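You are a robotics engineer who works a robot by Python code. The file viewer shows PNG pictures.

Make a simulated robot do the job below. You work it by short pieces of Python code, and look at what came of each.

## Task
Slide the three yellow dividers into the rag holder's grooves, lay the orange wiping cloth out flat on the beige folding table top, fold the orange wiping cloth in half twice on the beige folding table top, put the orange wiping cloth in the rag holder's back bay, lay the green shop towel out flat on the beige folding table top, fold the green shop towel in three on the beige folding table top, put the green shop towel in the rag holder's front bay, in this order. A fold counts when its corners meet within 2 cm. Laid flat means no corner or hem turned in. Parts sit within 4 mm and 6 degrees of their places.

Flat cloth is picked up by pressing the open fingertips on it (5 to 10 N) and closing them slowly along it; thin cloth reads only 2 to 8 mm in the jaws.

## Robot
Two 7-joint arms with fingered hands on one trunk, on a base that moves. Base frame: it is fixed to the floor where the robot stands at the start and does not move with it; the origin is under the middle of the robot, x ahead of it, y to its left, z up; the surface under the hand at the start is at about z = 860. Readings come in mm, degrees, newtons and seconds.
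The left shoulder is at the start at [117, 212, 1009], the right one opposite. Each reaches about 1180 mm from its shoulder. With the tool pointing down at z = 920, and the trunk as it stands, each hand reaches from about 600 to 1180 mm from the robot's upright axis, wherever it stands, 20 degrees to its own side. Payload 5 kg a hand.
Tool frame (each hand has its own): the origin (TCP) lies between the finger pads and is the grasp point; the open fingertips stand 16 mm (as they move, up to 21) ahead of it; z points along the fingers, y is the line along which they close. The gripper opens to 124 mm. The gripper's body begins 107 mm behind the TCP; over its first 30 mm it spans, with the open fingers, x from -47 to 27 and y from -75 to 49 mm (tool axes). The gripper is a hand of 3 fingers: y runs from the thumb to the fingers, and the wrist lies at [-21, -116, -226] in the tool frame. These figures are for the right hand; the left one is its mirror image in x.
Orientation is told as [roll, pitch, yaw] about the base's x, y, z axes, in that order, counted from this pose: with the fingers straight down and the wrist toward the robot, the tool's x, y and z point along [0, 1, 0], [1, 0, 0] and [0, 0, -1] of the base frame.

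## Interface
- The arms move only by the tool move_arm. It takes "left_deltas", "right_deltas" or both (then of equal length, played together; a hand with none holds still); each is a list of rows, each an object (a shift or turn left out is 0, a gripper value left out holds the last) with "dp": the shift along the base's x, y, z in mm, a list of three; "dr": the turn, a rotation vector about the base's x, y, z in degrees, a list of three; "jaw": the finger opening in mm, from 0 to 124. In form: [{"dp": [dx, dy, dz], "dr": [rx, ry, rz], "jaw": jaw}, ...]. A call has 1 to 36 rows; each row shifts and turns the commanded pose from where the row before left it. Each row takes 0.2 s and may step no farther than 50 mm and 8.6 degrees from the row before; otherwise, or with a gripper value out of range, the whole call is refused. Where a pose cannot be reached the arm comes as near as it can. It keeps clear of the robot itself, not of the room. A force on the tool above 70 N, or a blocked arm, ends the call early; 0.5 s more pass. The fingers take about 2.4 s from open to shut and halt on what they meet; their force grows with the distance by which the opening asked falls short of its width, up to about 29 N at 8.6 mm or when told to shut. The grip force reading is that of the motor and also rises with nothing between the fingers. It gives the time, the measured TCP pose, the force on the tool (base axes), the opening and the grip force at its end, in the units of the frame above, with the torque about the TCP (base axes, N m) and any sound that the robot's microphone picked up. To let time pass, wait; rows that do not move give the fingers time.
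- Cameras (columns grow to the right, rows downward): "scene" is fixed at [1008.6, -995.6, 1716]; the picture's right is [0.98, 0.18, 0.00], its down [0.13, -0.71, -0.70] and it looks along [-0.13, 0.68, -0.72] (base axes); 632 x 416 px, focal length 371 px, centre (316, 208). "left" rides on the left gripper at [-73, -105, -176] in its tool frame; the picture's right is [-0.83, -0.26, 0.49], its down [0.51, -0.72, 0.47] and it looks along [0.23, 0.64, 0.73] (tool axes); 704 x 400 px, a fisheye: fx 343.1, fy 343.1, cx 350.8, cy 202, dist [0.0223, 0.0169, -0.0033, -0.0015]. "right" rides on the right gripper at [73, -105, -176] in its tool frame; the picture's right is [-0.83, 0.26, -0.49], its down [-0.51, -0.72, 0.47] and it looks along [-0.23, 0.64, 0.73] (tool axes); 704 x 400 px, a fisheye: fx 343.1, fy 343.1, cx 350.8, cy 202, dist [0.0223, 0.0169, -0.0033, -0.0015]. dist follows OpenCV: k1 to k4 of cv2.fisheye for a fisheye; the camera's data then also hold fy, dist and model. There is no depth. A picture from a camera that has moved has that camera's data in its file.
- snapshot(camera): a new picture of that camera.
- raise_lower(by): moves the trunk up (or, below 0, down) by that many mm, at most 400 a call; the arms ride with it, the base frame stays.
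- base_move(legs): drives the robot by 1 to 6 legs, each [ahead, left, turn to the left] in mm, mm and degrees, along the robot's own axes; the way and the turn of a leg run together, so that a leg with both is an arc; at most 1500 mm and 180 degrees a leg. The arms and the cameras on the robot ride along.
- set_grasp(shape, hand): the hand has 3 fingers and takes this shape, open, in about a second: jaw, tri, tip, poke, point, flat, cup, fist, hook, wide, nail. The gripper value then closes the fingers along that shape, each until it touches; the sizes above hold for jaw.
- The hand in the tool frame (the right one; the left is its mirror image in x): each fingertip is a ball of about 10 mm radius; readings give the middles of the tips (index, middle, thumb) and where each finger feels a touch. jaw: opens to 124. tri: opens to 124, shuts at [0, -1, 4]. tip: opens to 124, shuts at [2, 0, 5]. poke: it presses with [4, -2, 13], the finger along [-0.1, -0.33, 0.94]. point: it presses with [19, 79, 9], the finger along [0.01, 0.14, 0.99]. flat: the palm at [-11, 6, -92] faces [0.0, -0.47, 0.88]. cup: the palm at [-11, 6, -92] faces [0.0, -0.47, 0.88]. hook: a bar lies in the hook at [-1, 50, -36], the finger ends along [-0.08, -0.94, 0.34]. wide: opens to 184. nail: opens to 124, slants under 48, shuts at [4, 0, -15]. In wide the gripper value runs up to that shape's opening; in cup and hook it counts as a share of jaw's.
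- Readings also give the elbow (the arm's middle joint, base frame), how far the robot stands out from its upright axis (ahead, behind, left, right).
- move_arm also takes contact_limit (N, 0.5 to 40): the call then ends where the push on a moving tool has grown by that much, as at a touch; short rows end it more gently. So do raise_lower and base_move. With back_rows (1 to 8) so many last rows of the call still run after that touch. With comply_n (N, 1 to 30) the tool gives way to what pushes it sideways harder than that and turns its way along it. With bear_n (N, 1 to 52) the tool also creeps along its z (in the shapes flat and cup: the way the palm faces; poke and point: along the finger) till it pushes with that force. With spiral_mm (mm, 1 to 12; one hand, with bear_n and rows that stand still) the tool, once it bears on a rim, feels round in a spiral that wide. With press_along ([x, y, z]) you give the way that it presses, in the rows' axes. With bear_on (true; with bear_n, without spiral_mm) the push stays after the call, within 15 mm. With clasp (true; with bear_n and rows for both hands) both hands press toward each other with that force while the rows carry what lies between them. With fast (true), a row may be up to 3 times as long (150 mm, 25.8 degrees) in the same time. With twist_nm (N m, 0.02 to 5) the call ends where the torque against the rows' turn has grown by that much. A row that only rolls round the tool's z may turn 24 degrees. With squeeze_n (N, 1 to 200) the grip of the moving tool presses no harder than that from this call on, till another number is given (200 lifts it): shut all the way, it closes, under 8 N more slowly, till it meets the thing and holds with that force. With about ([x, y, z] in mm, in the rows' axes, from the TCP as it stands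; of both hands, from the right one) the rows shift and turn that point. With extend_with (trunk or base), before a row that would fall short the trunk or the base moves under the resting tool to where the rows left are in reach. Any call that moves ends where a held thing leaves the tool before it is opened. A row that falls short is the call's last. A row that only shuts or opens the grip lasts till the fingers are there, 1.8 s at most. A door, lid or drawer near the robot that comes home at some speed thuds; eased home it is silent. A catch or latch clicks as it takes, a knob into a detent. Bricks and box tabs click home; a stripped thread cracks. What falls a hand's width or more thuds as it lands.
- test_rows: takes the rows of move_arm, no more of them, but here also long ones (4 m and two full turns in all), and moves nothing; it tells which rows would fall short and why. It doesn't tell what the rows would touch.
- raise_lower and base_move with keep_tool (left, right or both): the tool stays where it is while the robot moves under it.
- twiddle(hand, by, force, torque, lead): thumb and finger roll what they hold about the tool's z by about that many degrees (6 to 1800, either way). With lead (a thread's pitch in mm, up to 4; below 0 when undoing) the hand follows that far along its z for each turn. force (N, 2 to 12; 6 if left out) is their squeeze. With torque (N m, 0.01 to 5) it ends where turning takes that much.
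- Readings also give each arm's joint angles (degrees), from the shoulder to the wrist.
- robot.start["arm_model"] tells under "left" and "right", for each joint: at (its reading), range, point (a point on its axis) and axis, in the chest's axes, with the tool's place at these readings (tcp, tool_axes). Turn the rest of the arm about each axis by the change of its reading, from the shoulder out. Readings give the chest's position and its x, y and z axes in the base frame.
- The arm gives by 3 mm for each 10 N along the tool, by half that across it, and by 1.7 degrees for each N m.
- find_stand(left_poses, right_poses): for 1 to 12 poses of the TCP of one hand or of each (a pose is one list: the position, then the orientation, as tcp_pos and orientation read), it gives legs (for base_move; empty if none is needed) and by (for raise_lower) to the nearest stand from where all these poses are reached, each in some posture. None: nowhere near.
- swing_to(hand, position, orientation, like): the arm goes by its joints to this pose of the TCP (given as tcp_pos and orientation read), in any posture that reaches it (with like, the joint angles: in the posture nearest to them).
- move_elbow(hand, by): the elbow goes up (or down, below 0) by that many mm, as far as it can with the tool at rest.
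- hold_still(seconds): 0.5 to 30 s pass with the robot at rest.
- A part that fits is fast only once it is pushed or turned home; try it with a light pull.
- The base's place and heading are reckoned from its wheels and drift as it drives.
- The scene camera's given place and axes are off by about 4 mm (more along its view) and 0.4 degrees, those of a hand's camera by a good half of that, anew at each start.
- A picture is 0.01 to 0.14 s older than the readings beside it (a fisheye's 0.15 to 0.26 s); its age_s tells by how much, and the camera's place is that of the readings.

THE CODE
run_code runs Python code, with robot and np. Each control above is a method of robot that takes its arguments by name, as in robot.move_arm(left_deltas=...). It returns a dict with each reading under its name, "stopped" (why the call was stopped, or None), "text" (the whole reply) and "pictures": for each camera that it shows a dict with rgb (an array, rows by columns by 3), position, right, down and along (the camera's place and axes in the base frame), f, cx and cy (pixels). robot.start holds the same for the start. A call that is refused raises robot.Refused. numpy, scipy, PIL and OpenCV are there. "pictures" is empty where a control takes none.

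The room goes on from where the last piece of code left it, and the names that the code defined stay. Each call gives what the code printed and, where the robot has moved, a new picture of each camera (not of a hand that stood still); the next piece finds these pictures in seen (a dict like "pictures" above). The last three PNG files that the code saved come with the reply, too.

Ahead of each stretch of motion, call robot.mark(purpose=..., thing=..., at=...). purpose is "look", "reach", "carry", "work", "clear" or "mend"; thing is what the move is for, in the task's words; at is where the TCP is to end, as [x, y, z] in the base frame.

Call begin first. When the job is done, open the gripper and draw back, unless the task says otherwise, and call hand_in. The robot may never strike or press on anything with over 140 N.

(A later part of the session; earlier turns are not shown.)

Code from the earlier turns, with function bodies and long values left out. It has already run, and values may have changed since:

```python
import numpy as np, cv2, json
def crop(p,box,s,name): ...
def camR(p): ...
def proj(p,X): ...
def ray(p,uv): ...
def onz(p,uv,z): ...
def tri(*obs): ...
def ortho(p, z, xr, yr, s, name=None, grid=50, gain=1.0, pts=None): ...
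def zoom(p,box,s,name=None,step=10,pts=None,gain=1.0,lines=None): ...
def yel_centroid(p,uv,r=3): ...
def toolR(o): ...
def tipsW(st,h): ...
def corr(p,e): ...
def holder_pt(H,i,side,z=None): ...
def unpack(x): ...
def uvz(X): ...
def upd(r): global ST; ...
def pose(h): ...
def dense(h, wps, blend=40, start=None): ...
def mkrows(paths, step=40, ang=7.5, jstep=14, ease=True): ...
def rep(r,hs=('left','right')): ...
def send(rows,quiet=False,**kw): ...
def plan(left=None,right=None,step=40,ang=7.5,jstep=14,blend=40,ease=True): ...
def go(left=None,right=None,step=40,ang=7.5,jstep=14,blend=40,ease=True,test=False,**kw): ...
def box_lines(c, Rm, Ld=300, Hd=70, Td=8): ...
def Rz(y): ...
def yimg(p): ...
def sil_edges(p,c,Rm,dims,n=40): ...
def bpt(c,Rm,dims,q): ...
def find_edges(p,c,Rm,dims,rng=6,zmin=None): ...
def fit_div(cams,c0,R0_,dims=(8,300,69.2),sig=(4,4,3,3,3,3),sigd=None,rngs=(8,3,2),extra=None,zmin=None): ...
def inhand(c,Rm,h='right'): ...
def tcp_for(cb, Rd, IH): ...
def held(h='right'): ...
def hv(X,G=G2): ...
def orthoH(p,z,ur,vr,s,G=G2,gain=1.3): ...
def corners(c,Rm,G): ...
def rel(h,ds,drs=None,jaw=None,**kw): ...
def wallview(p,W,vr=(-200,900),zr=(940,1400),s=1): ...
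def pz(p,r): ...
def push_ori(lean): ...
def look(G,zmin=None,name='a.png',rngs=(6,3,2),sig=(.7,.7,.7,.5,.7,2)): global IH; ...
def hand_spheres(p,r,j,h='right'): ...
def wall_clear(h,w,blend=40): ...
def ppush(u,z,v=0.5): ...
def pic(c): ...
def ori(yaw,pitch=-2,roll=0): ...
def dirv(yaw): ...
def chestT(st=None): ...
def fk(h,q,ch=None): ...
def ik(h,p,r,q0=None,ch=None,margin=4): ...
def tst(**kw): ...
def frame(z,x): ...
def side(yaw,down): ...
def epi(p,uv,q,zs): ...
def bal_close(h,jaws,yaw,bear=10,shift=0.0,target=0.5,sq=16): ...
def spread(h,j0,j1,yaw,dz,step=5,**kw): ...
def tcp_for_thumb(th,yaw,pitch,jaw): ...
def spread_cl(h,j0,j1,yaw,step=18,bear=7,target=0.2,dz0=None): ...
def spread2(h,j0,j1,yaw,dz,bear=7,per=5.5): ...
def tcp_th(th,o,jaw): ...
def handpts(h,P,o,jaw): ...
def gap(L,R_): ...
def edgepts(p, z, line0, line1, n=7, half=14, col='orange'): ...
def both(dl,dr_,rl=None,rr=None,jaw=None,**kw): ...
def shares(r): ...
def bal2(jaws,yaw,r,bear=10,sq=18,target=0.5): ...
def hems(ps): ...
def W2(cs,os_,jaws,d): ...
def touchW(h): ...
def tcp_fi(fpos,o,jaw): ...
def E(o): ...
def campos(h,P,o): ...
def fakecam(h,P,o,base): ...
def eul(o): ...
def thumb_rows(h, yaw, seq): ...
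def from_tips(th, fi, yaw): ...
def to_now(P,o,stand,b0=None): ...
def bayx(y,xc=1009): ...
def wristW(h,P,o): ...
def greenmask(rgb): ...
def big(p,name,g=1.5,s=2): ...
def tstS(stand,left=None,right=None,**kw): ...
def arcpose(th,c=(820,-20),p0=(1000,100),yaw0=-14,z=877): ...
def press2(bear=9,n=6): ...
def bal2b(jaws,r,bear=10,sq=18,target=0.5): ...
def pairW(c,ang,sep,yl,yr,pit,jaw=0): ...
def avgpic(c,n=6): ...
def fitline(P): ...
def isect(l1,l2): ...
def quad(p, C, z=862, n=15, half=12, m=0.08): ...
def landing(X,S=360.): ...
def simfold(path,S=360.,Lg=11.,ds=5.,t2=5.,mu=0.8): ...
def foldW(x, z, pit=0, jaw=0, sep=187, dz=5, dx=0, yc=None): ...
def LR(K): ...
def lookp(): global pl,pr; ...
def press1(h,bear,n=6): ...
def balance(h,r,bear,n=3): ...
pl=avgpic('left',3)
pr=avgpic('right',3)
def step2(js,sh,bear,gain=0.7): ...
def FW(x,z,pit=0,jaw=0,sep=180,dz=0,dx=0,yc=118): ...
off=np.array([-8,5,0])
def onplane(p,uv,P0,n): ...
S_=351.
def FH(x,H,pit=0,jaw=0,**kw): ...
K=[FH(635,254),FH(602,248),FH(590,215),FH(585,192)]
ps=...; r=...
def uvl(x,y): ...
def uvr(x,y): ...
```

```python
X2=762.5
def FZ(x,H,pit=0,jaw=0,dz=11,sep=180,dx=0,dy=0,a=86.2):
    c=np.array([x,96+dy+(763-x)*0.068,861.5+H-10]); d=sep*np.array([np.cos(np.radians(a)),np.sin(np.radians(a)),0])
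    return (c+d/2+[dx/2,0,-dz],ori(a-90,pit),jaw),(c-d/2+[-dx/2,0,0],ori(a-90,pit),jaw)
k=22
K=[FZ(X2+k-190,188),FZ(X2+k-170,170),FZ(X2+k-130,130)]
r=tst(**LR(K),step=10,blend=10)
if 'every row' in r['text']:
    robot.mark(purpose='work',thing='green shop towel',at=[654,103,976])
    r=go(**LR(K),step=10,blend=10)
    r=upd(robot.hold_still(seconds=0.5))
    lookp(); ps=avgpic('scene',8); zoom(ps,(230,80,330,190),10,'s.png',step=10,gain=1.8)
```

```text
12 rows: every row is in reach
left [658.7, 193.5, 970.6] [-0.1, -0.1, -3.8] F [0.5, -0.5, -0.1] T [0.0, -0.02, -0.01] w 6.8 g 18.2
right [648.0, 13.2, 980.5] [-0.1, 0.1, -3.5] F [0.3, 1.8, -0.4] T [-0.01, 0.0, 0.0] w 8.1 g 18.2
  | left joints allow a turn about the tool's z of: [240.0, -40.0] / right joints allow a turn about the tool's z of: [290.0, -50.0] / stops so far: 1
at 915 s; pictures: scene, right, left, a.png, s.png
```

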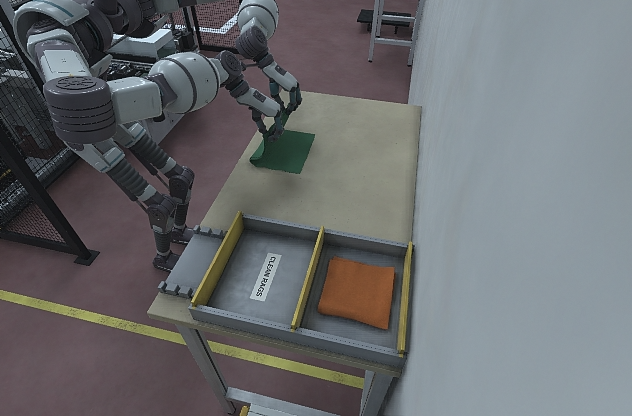

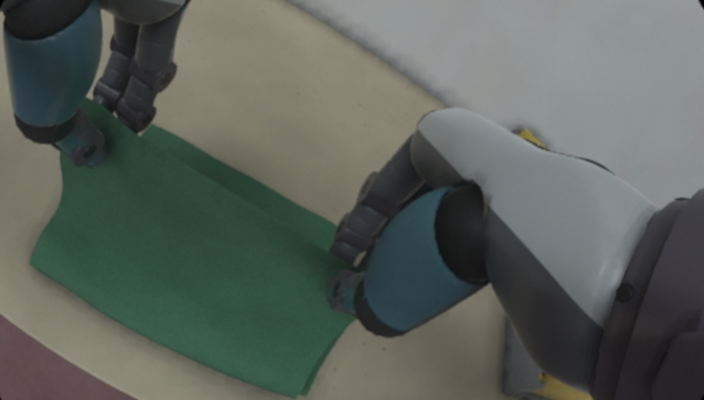

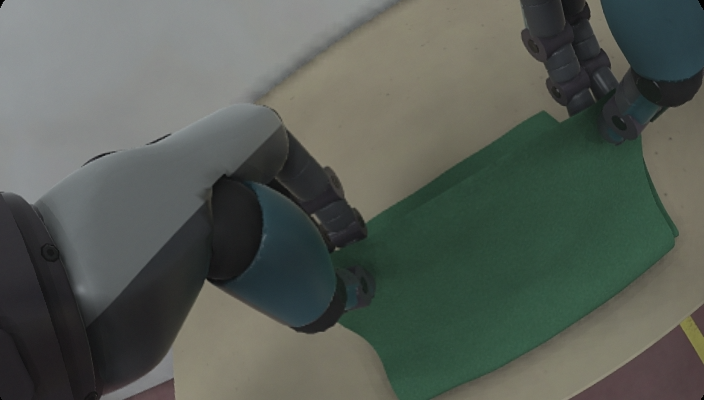

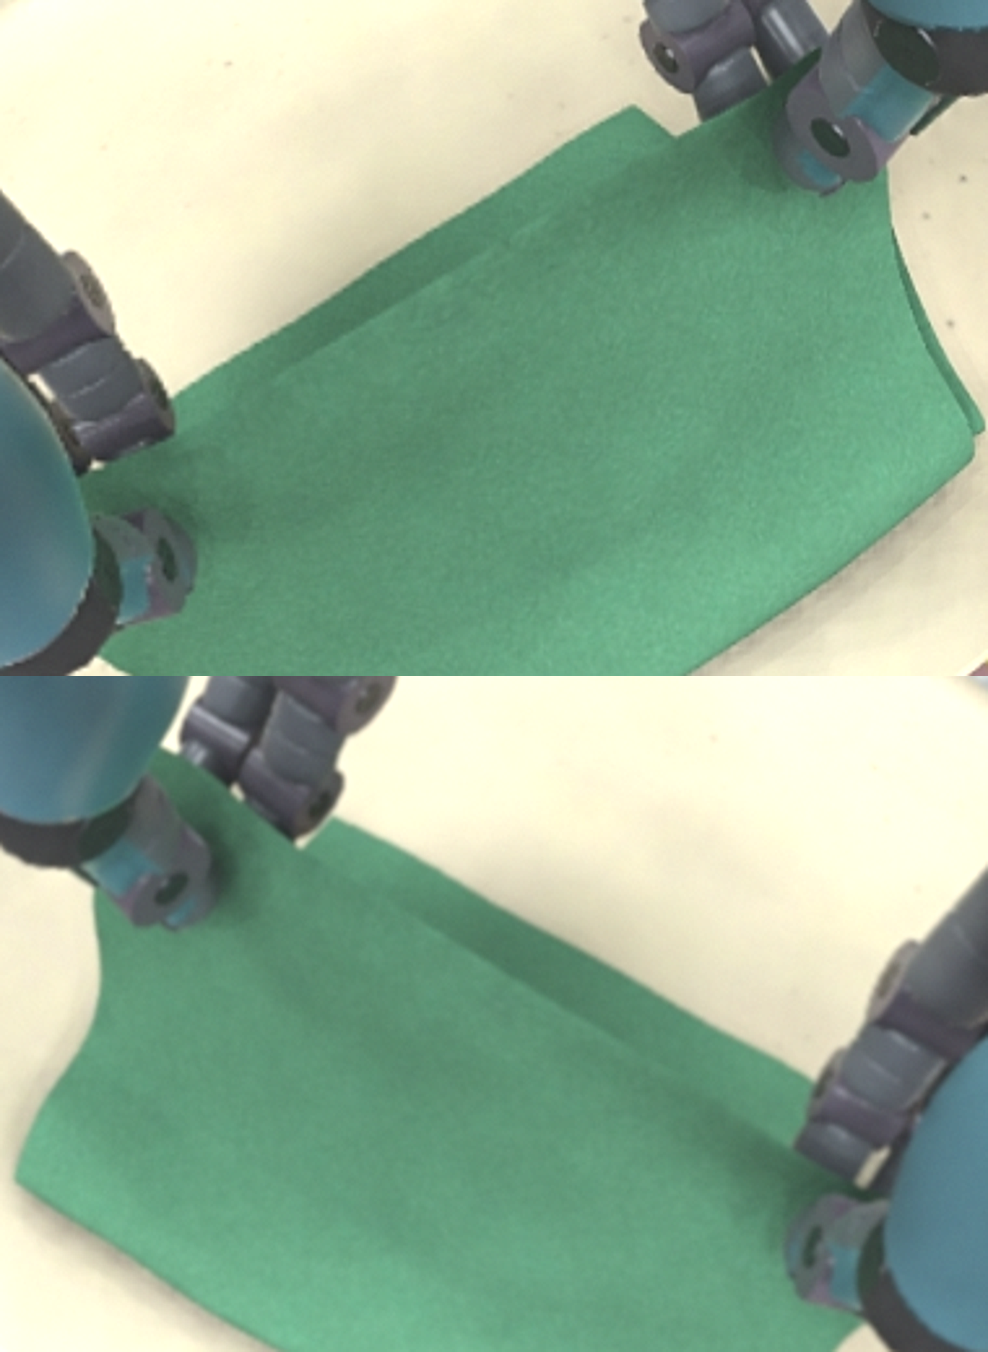

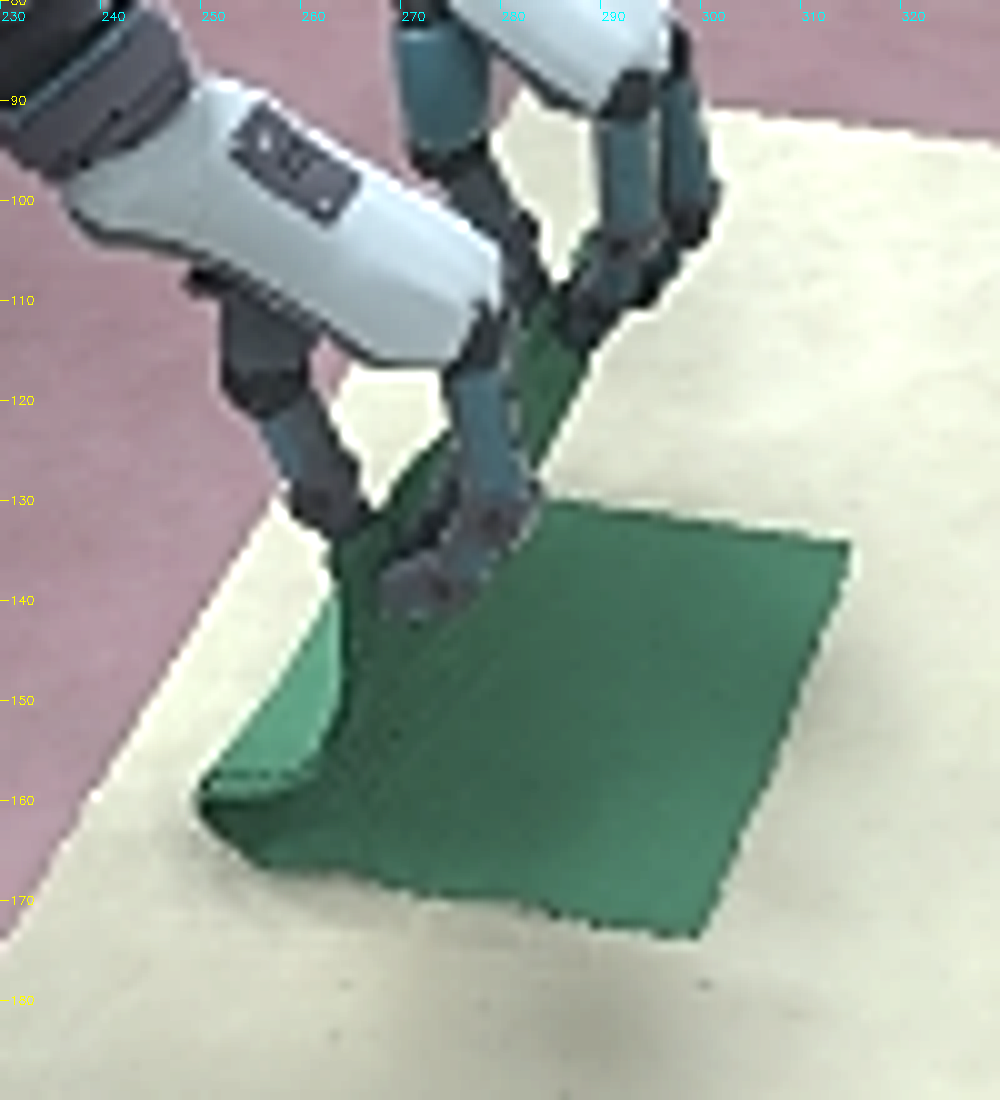

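```python
def sprof(uv,y0=-24,x0=753.5):
    # point on the vertical plane of the right hem (hand frame)
    n=np.array([0.068,1,0]); P=onplane(ps,uv,np.array([x0,y0,0])-off,n); return (P+off).round(1)
for uv in [(299.7,173.8),(282,170.5),(265,167),(256,166.5),(252,164),(249.6,160.5),(250.5,158.5),(254,160),(260,158.8),(263,156),(264.8,150),(264.3,143),(263.3,136)]: print(uv,sprof(uv))
print('far-right',onz(pl,uvl(633,105),862.5),'far-left',onz(pr,uvr(332,818),862.5))
print(edgepts(pl,862.5,(755,0),(768,228),n=7,col='green').round(1))
for z in (870,880,890):
    print(z,'top hem L',onz(pr,uvr(15,1178),z).round(1),'R',onz(pl,uvl(973,455),z).round(1),'wrap R',onz(pl,uvl(985,428),z).round(1))
ortho(pl,880,(480,840),(-60,300),2.6,'l.png',grid=50,gain=1.7); ortho(pr,880,(480,840),(-60,300),2.6,'r.png',grid=50,gain=1.7)
```

```text
(299.7, 173.8) [758.5 -24.3 862.4]
(282, 170.5) [693.7 -19.9 863.3]
(265, 167) [630.6 -15.6 865.8]
(256, 166.5) [596.1 -13.3 860.7]
(252, 164) [582.  -12.3 869.2]
(249.6, 160.5) [574.8 -11.9 883.6]
(250.5, 158.5) [579.5 -12.2 893.6]
(254, 160) [592.1 -13.  889.4]
(260, 158.8) [615.6 -14.6 899.6]
(263, 156) [628.2 -15.5 914.4]
(264.8, 150) [637.6 -16.1 942. ]
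(264.3, 143) [638.8 -16.2 971.2]
(263.3, 136) [638.2 -16.2 999.1]
far-right [758.1 -23.5 862.5] far-left [762.2 217.6 862.5]
[[760.5  -0.3]
 [760.9  37.8]
 [763.3  75.8]
 [763.5 113.9]
 [764.4 152. ]
 [765.6 190. ]]
870 top hem L [579.5 229.3 870. ] R [575.2 -16.  870. ] wrap R [578.8 -25.3 870. ]
880 top hem L [578.4 224.6 880. ] R [574.3 -10.7 880. ] wrap R [577.8 -19.6 880. ]
890 top hem L [577.3 219.8 890. ] R [573.4  -5.4 890. ] wrap R [576.8 -13.9 890. ]
at 915 s; pictures: l.png, r.png
```

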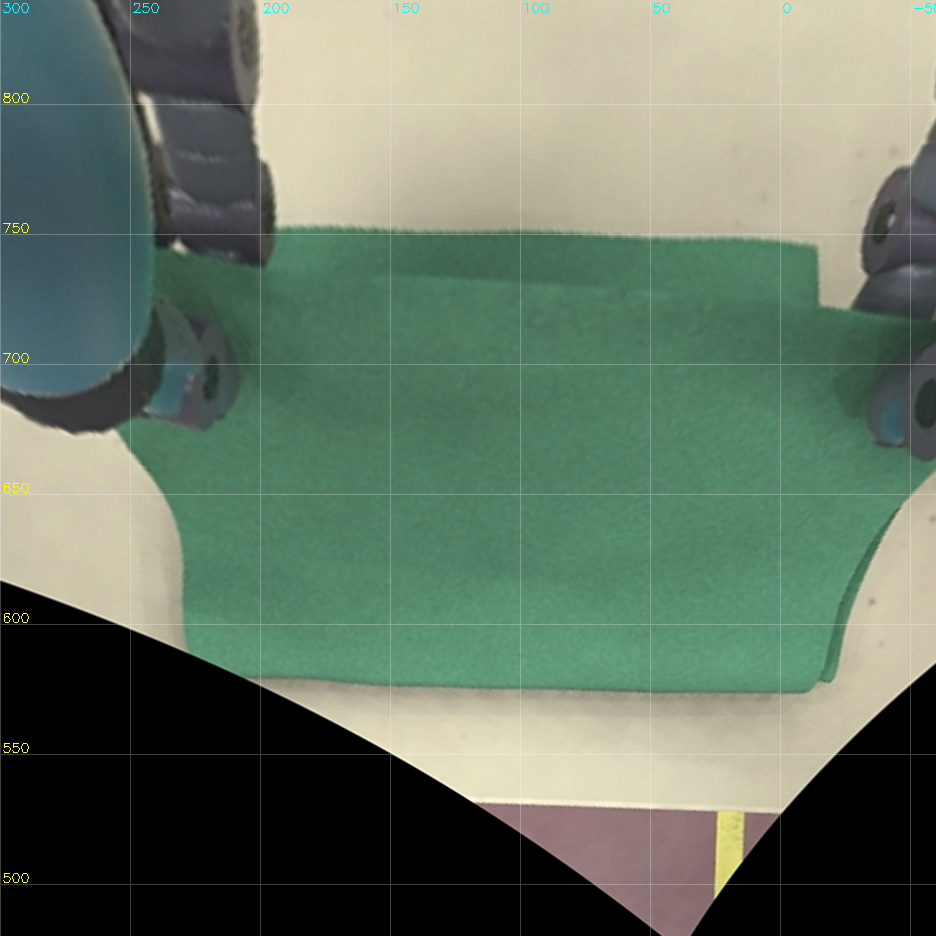

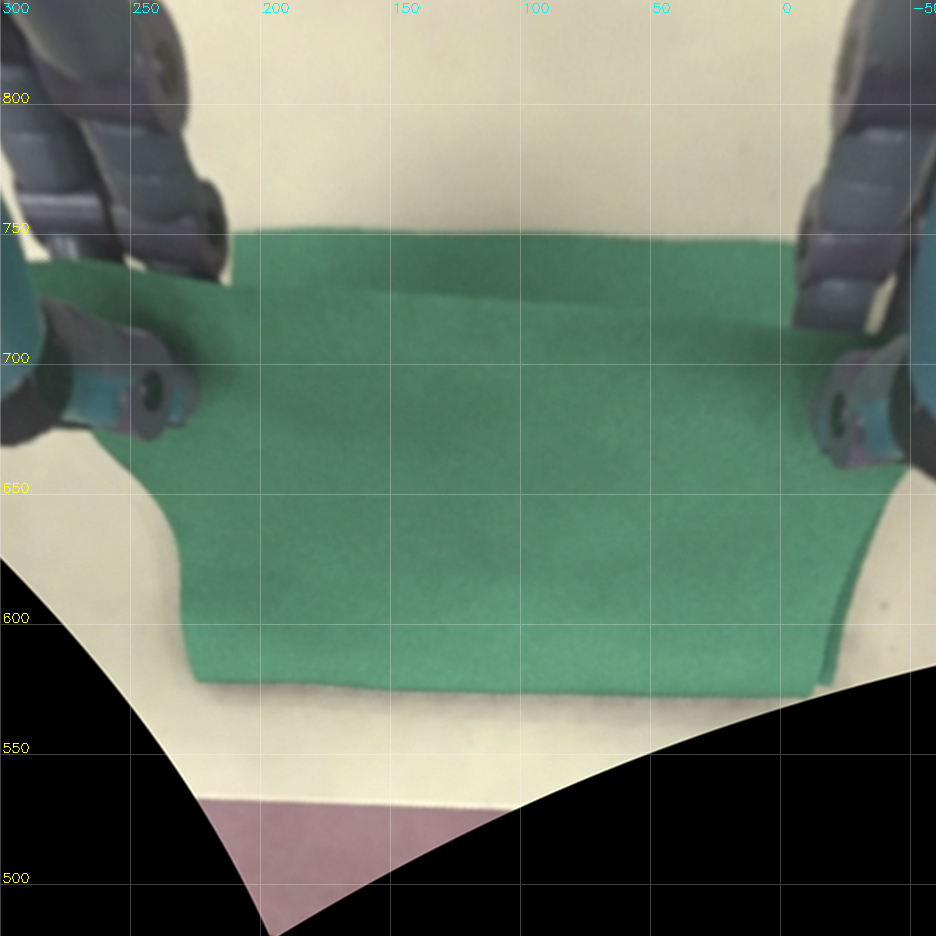

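```python
import matplotlib
base=[(-135,250),(-172,210),(-177,193),(-168,188),(-148,170),(-110,129)]
for Lg in (13,15,18):
  for k2 in (20,28,36):
    path=base+[(k2-105,105),(k2-80,80),(k2-55,55),(-6,32),(0,16)]
    out=simfold(path,S=352.,Lg=Lg)
    res=[]
    for Ht in (129,105,80,55,32,16):
        i=min(range(len(out)),key=lambda i:abs(out[i][0][-1,1]-Ht)); X=out[i][0]; im=np.argmin(X[:,0])
        res.append((Ht,float(round(X[im,0],1)),float(round(X[im,1])),int(im*352/70),float(round(out[i][1],1))))
    print(Lg,k2,res,'land',round(landing(out[-12][0],352.)[0],1))
```

```text
Traceback (most recent call last):
  File "code379", line 1, in <module>
    import matplotlib
ModuleNotFoundError: No module named 'matplotlib'
at 915 s; pictures: none, as the robot has not moved
```

```python
base=[(-135,250),(-172,210),(-177,193),(-168,188),(-148,170),(-110,129)]
for Lg in (13,15,18):
  for k2 in (20,30):
    path=base+[(k2-105,105),(k2-80,80),(k2-55,55),(-6,32),(0,16)]
    out=simfold(path,S=352.,Lg=Lg)
    res=[]
    for Ht in (129,105,80,55,32,16):
        i=min(range(len(out)),key=lambda i:abs(out[i][0][-1,1]-Ht)); X=out[i][0]; im=np.argmin(X[:,0])
        res.append((Ht,float(round(X[im,0],1)),float(round(X[im,1])),int(im*352/70),float(round(out[i][1],1))))
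    print(Lg,k2,res,'land',round(landing(out[-12][0],352.)[0],1))
```

```text
13 20 [(129, -172.6, 6.0, 176, 0.7), (105, -172.6, 6.0, 176, 1.8), (80, -172.6, 6.0, 176, 2.9), (55, -172.6, 6.0, 176, 5.5), (32, -172.5, 6.0, 176, 59.9), (16, -172.5, 6.0, 176, 66.3)] land -0.2
13 30 [(129, -172.6, 6.0, 176, 0.7), (105, -172.6, 6.0, 176, 9.3), (80, -172.5, 6.0, 176, 13.2), (55, -172.4, 6.0, 176, 24.0), (32, -172.4, 6.0, 176, 56.2), (16, -172.3, 6.0, 176, 59.1)] land -0.1
15 20 [(129, -172.3, 7.0, 176, 0.6), (105, -172.2, 7.0, 176, 1.4), (80, -172.2, 7.0, 176, 2.4), (55, -172.2, 7.0, 176, 5.6), (32, -172.1, 7.0, 176, 64.8), (16, -171.9, 7.0, 176, 73.4)] land -1.0
15 30 [(129, -172.3, 7.0, 176, 0.6), (105, -172.2, 7.0, 176, 9.2), (80, -172.1, 7.0, 176, 13.2), (55, -172.1, 7.0, 176, 25.0), (32, -172.0, 7.0, 176, 61.3), (16, -171.8, 7.0, 176, 70.2)] land -0.7
18 20 [(129, -184.1, 10.0, 191, 8.6), (105, -172.0, 7.0, 176, 1.2), (80, -172.0, 7.0, 176, 2.3), (55, -172.0, 7.0, 176, 6.9), (32, -170.7, 9.0, 176, 56.2), (16, -170.5, 9.0, 176, 62.7)] land -2.6
18 30 [(129, -184.1, 10.0, 191, 8.6), (105, -170.8, 9.0, 176, 7.8), (80, -170.7, 9.0, 176, 11.2), (55, -170.7, 9.0, 176, 22.4), (32, -170.6, 9.0, 176, 55.1), (16, -170.5, 9.0, 176, 60.0)] land -0.2
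at 915 s; pictures: none, as the robot has not moved
```

```python
X2=762.
def FZ(x,H,pit=0,jaw=0,dz=11,sep=180,dx=0,dy=0,a=88.2):
    c=np.array([x,95+dy+(763-x)*0.04,861.5+H-10]); d=sep*np.array([np.cos(np.radians(a)),np.sin(np.radians(a)),0])
    return (c+d/2+[dx/2,0,-dz],ori(a-90,pit),jaw),(c-d/2+[-dx/2,0,0],ori(a-90,pit),jaw)
k=21
K=[FZ(X2+k-110,110,3),FZ(X2+k-92,92,7)]
r=tst(**LR(K),step=8,blend=10)
if 'every row' in r['text']:
    robot.mark(purpose='work',thing='green shop towel',at=[691,98,938])
    r=go(**LR(K),step=8,blend=10)
    r=upd(robot.hold_still(seconds=0.5))
    lookp(); ps=avgpic('scene',8); zoom(ps,(230,90,330,190),10,'s.png',step=10,gain=1.8)
    ortho(pr,872,(480,840),(-60,300),2.6,'r.png',grid=50,gain=1.7)
```

```text
9 rows: every row is in reach
left [693.7, 188.2, 931.5] [0.0, 6.9, -1.9] F [-0.7, -0.5, 0.7] T [0.0, 0.01, 0.0] w 6.8 g 18.1
right [688.6, 8.1, 942.7] [-0.3, 6.7, -2.2] F [-0.9, 2.3, 0.1] T [0.01, 0.03, -0.01] w 8.1 g 18.3
  | left joints allow a turn about the tool's z of: [230.0, -30.0] / right joints allow a turn about the tool's z of: [300.0, -50.0] / stops so far: 1
at 918 s; pictures: scene, right, left, a.png, s.png, r.png
```

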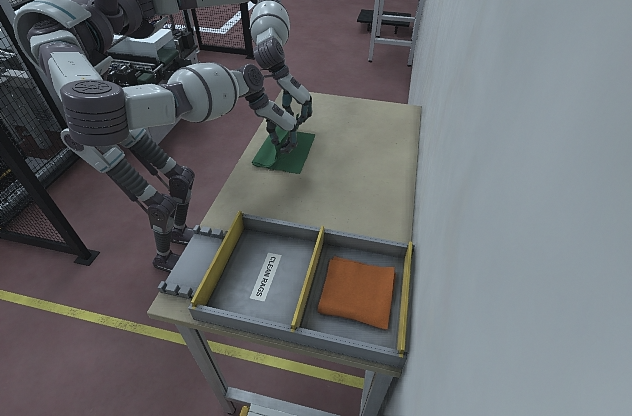

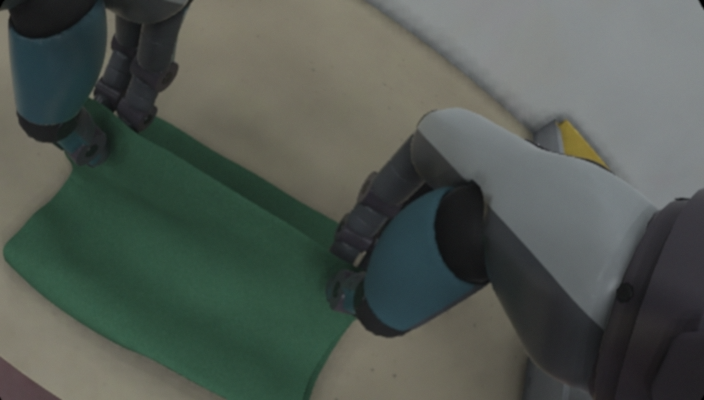

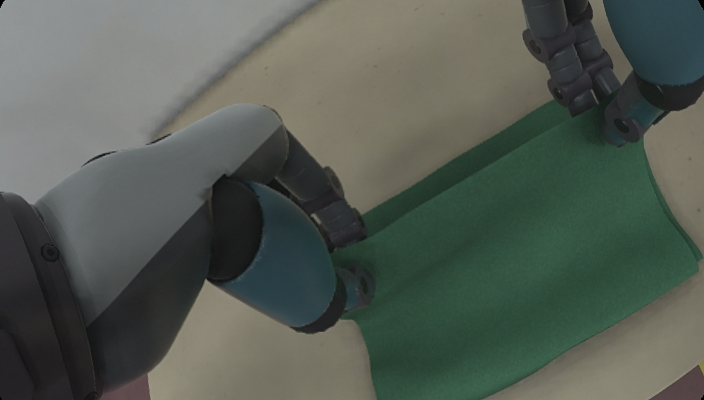

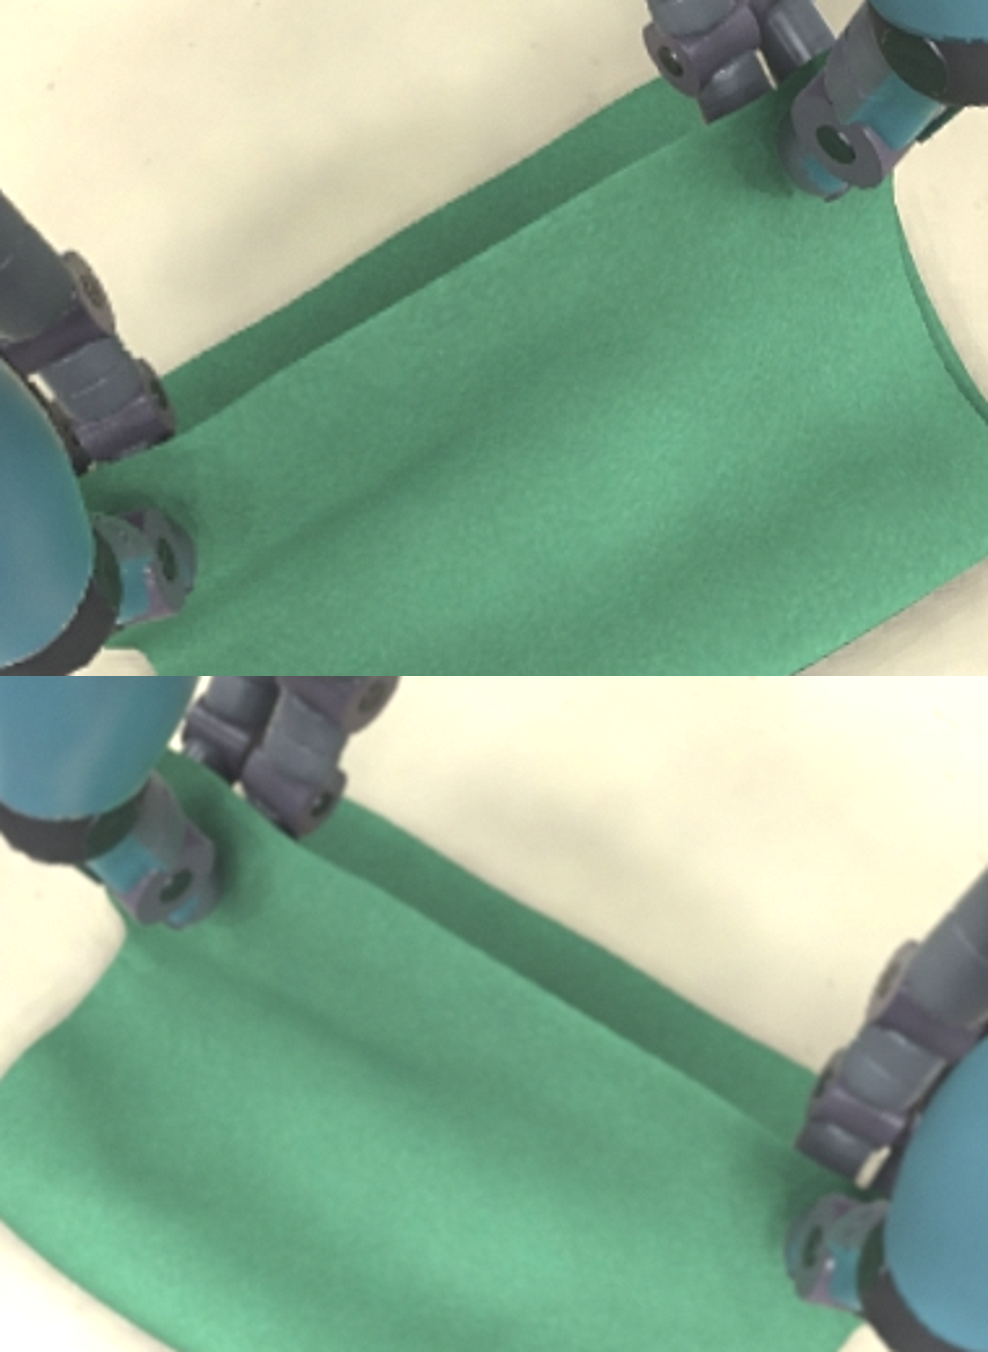

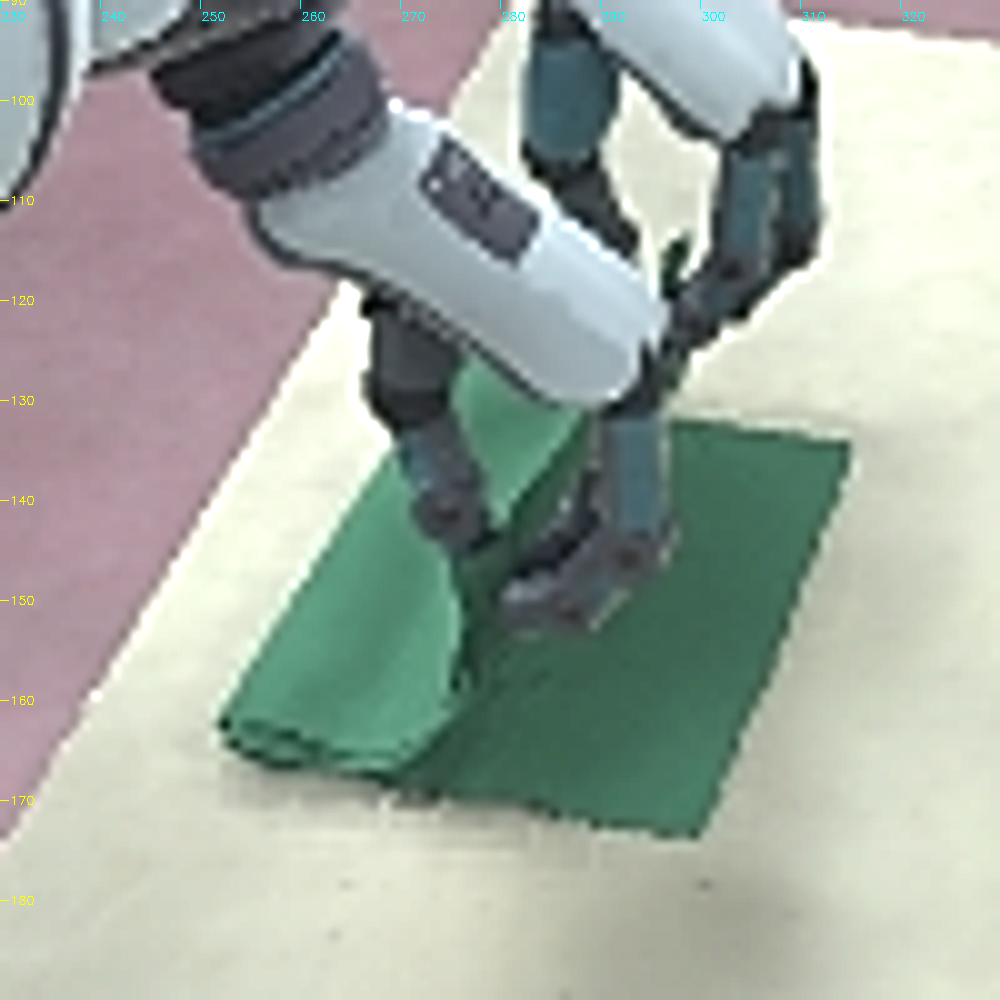

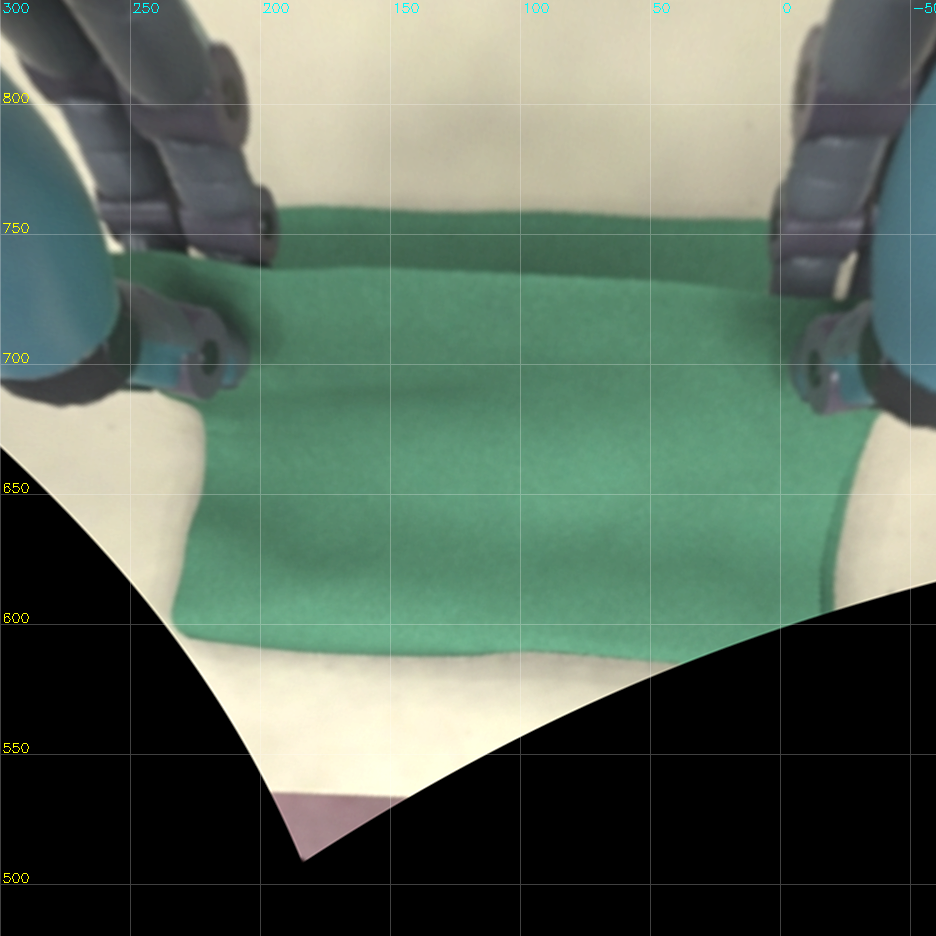

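```python
for uv in [(299.7,173.8),(270,169),(256,166.5),(253,164.8),(251.7,162.5),(255,161.5),(257,164),(262,165.5),(268,167),(273,164),(277,158),(278,150),(278,144)]: print(uv,sprof(uv))
print(edgepts(pl,875,(596,225),(582,-10),n=9,half=16,col='green').round(1))
print(edgepts(pr,875,(596,225),(582,-10),n=9,half=16,col='green').round(1))
print(edgepts(ps,875,(604,220),(590,-15),n=9,half=16,col='green').round(1)+off[:2])
print(edgepts(pl,862.5,(755,0),(768,228),n=7,col='green').round(1))
zoom(pl,(560,150,704,330),6,'l.png',step=20,gain=2.0); zoom(pr,(0,130,150,350),5,'r.png',step=20,gain=2.0)
```

```text
(299.7, 173.8) [758.5 -24.3 862.4]
(270, 169) [648.9 -16.9 860.5]
(256, 166.5) [596.1 -13.3 860.7]
(253, 164.8) [585.4 -12.6 866.3]
(251.7, 162.5) [581.8 -12.3 876. ]
(255, 161.5) [595.1 -13.2 883.3]
(257, 164) [601.4 -13.7 873.3]
(262, 165.5) [619.9 -14.9 870.4]
(268, 167) [642.1 -16.4 868.3]
(273, 164) [662.2 -17.8 886.1]
(277, 158) [679.2 -18.9 916.1]
(278, 150) [685.4 -19.4 951.3]
(278, 144) [687.2 -19.5 976.3]
[[591.5 107.4]
 [591.   77.9]
 [588.2  48.6]
 [585.5  19.3]]
[[591.  195.8]
 [589.  166.5]
 [588.  137. ]
 [589.2 107.5]
 [588.7  78. ]]
[[603.2 224.6]
 [597.2 166. ]
 [593.5 136.7]
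 [591.2 107.4]
 [588.7  78. ]
 [585.7  48.7]
 [583.   19.4]
 [580.8  -9.9]]
[[762.5  -0.4]
 [763.2  37.7]
 [765.3  75.7]
 [765.7 113.8]
 [766.4 151.8]
 [765.5 228.1]]
at 918 s; pictures: l.png, r.png
```

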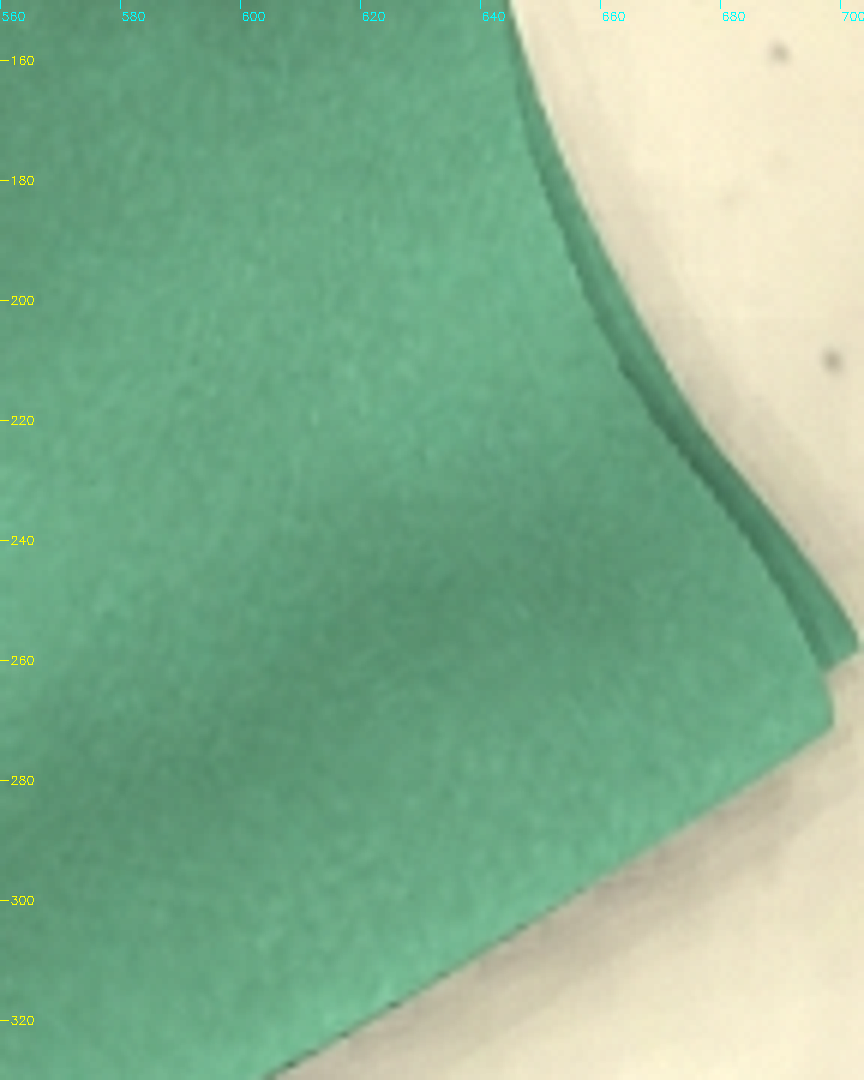

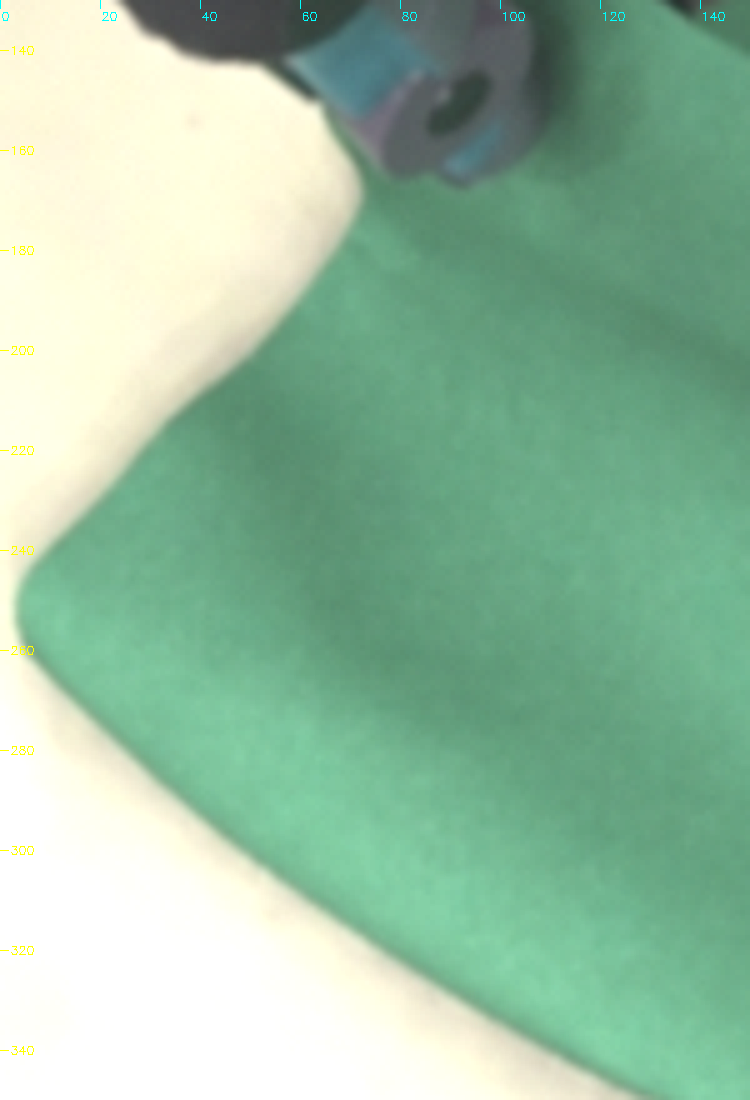

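```python
def FT(x,z,pit,jaw=0,dz=0,dx=0): return FZ(x,z-851.5,pit,jaw,dz=dz,dx=dx)
K=[FT(709,925,16,dz=8,dx=2),FT(726,905,26,dz=3,dx=2),FT(740,888,35,dz=0,dx=1)]
r=tst(**LR(K),step=7,ang=3.5,blend=8)
if 'every row' in r['text']:
    robot.mark(purpose='work',thing='green shop towel',at=[740,96,888])
    r=go(**LR(K),step=7,ang=3.5,blend=8)
    r=upd(robot.hold_still(seconds=0.5))
    lookp(); ps=avgpic('scene',8); zoom(ps,(230,90,340,190),9,'s.png',step=10,gain=1.8)
    ortho(pr,868,(520,840),(-60,300),2.6,'r.png',grid=50,gain=1.7)
```

```text
12 rows: every row is in reach
left [744.6, 186.3, 888.4] [0.1, 35.1, -2.1] F [-0.7, -0.1, 0.2] T [0.01, 0.02, -0.01] w 6.7 g 18.4
right [736.6, 6.1, 887.4] [0.2, 35.0, -1.6] F [-0.8, 1.0, 0.1] T [0.01, -0.01, -0.03] w 8.1 g 17.8
  | left joints allow a turn about the tool's z of: [120.0, -40.0] / right joints allow a turn about the tool's z of: [40.0, -30.0] / stops so far: 1
at 921 s; pictures: scene, right, left, a.png, s.png, r.png
```

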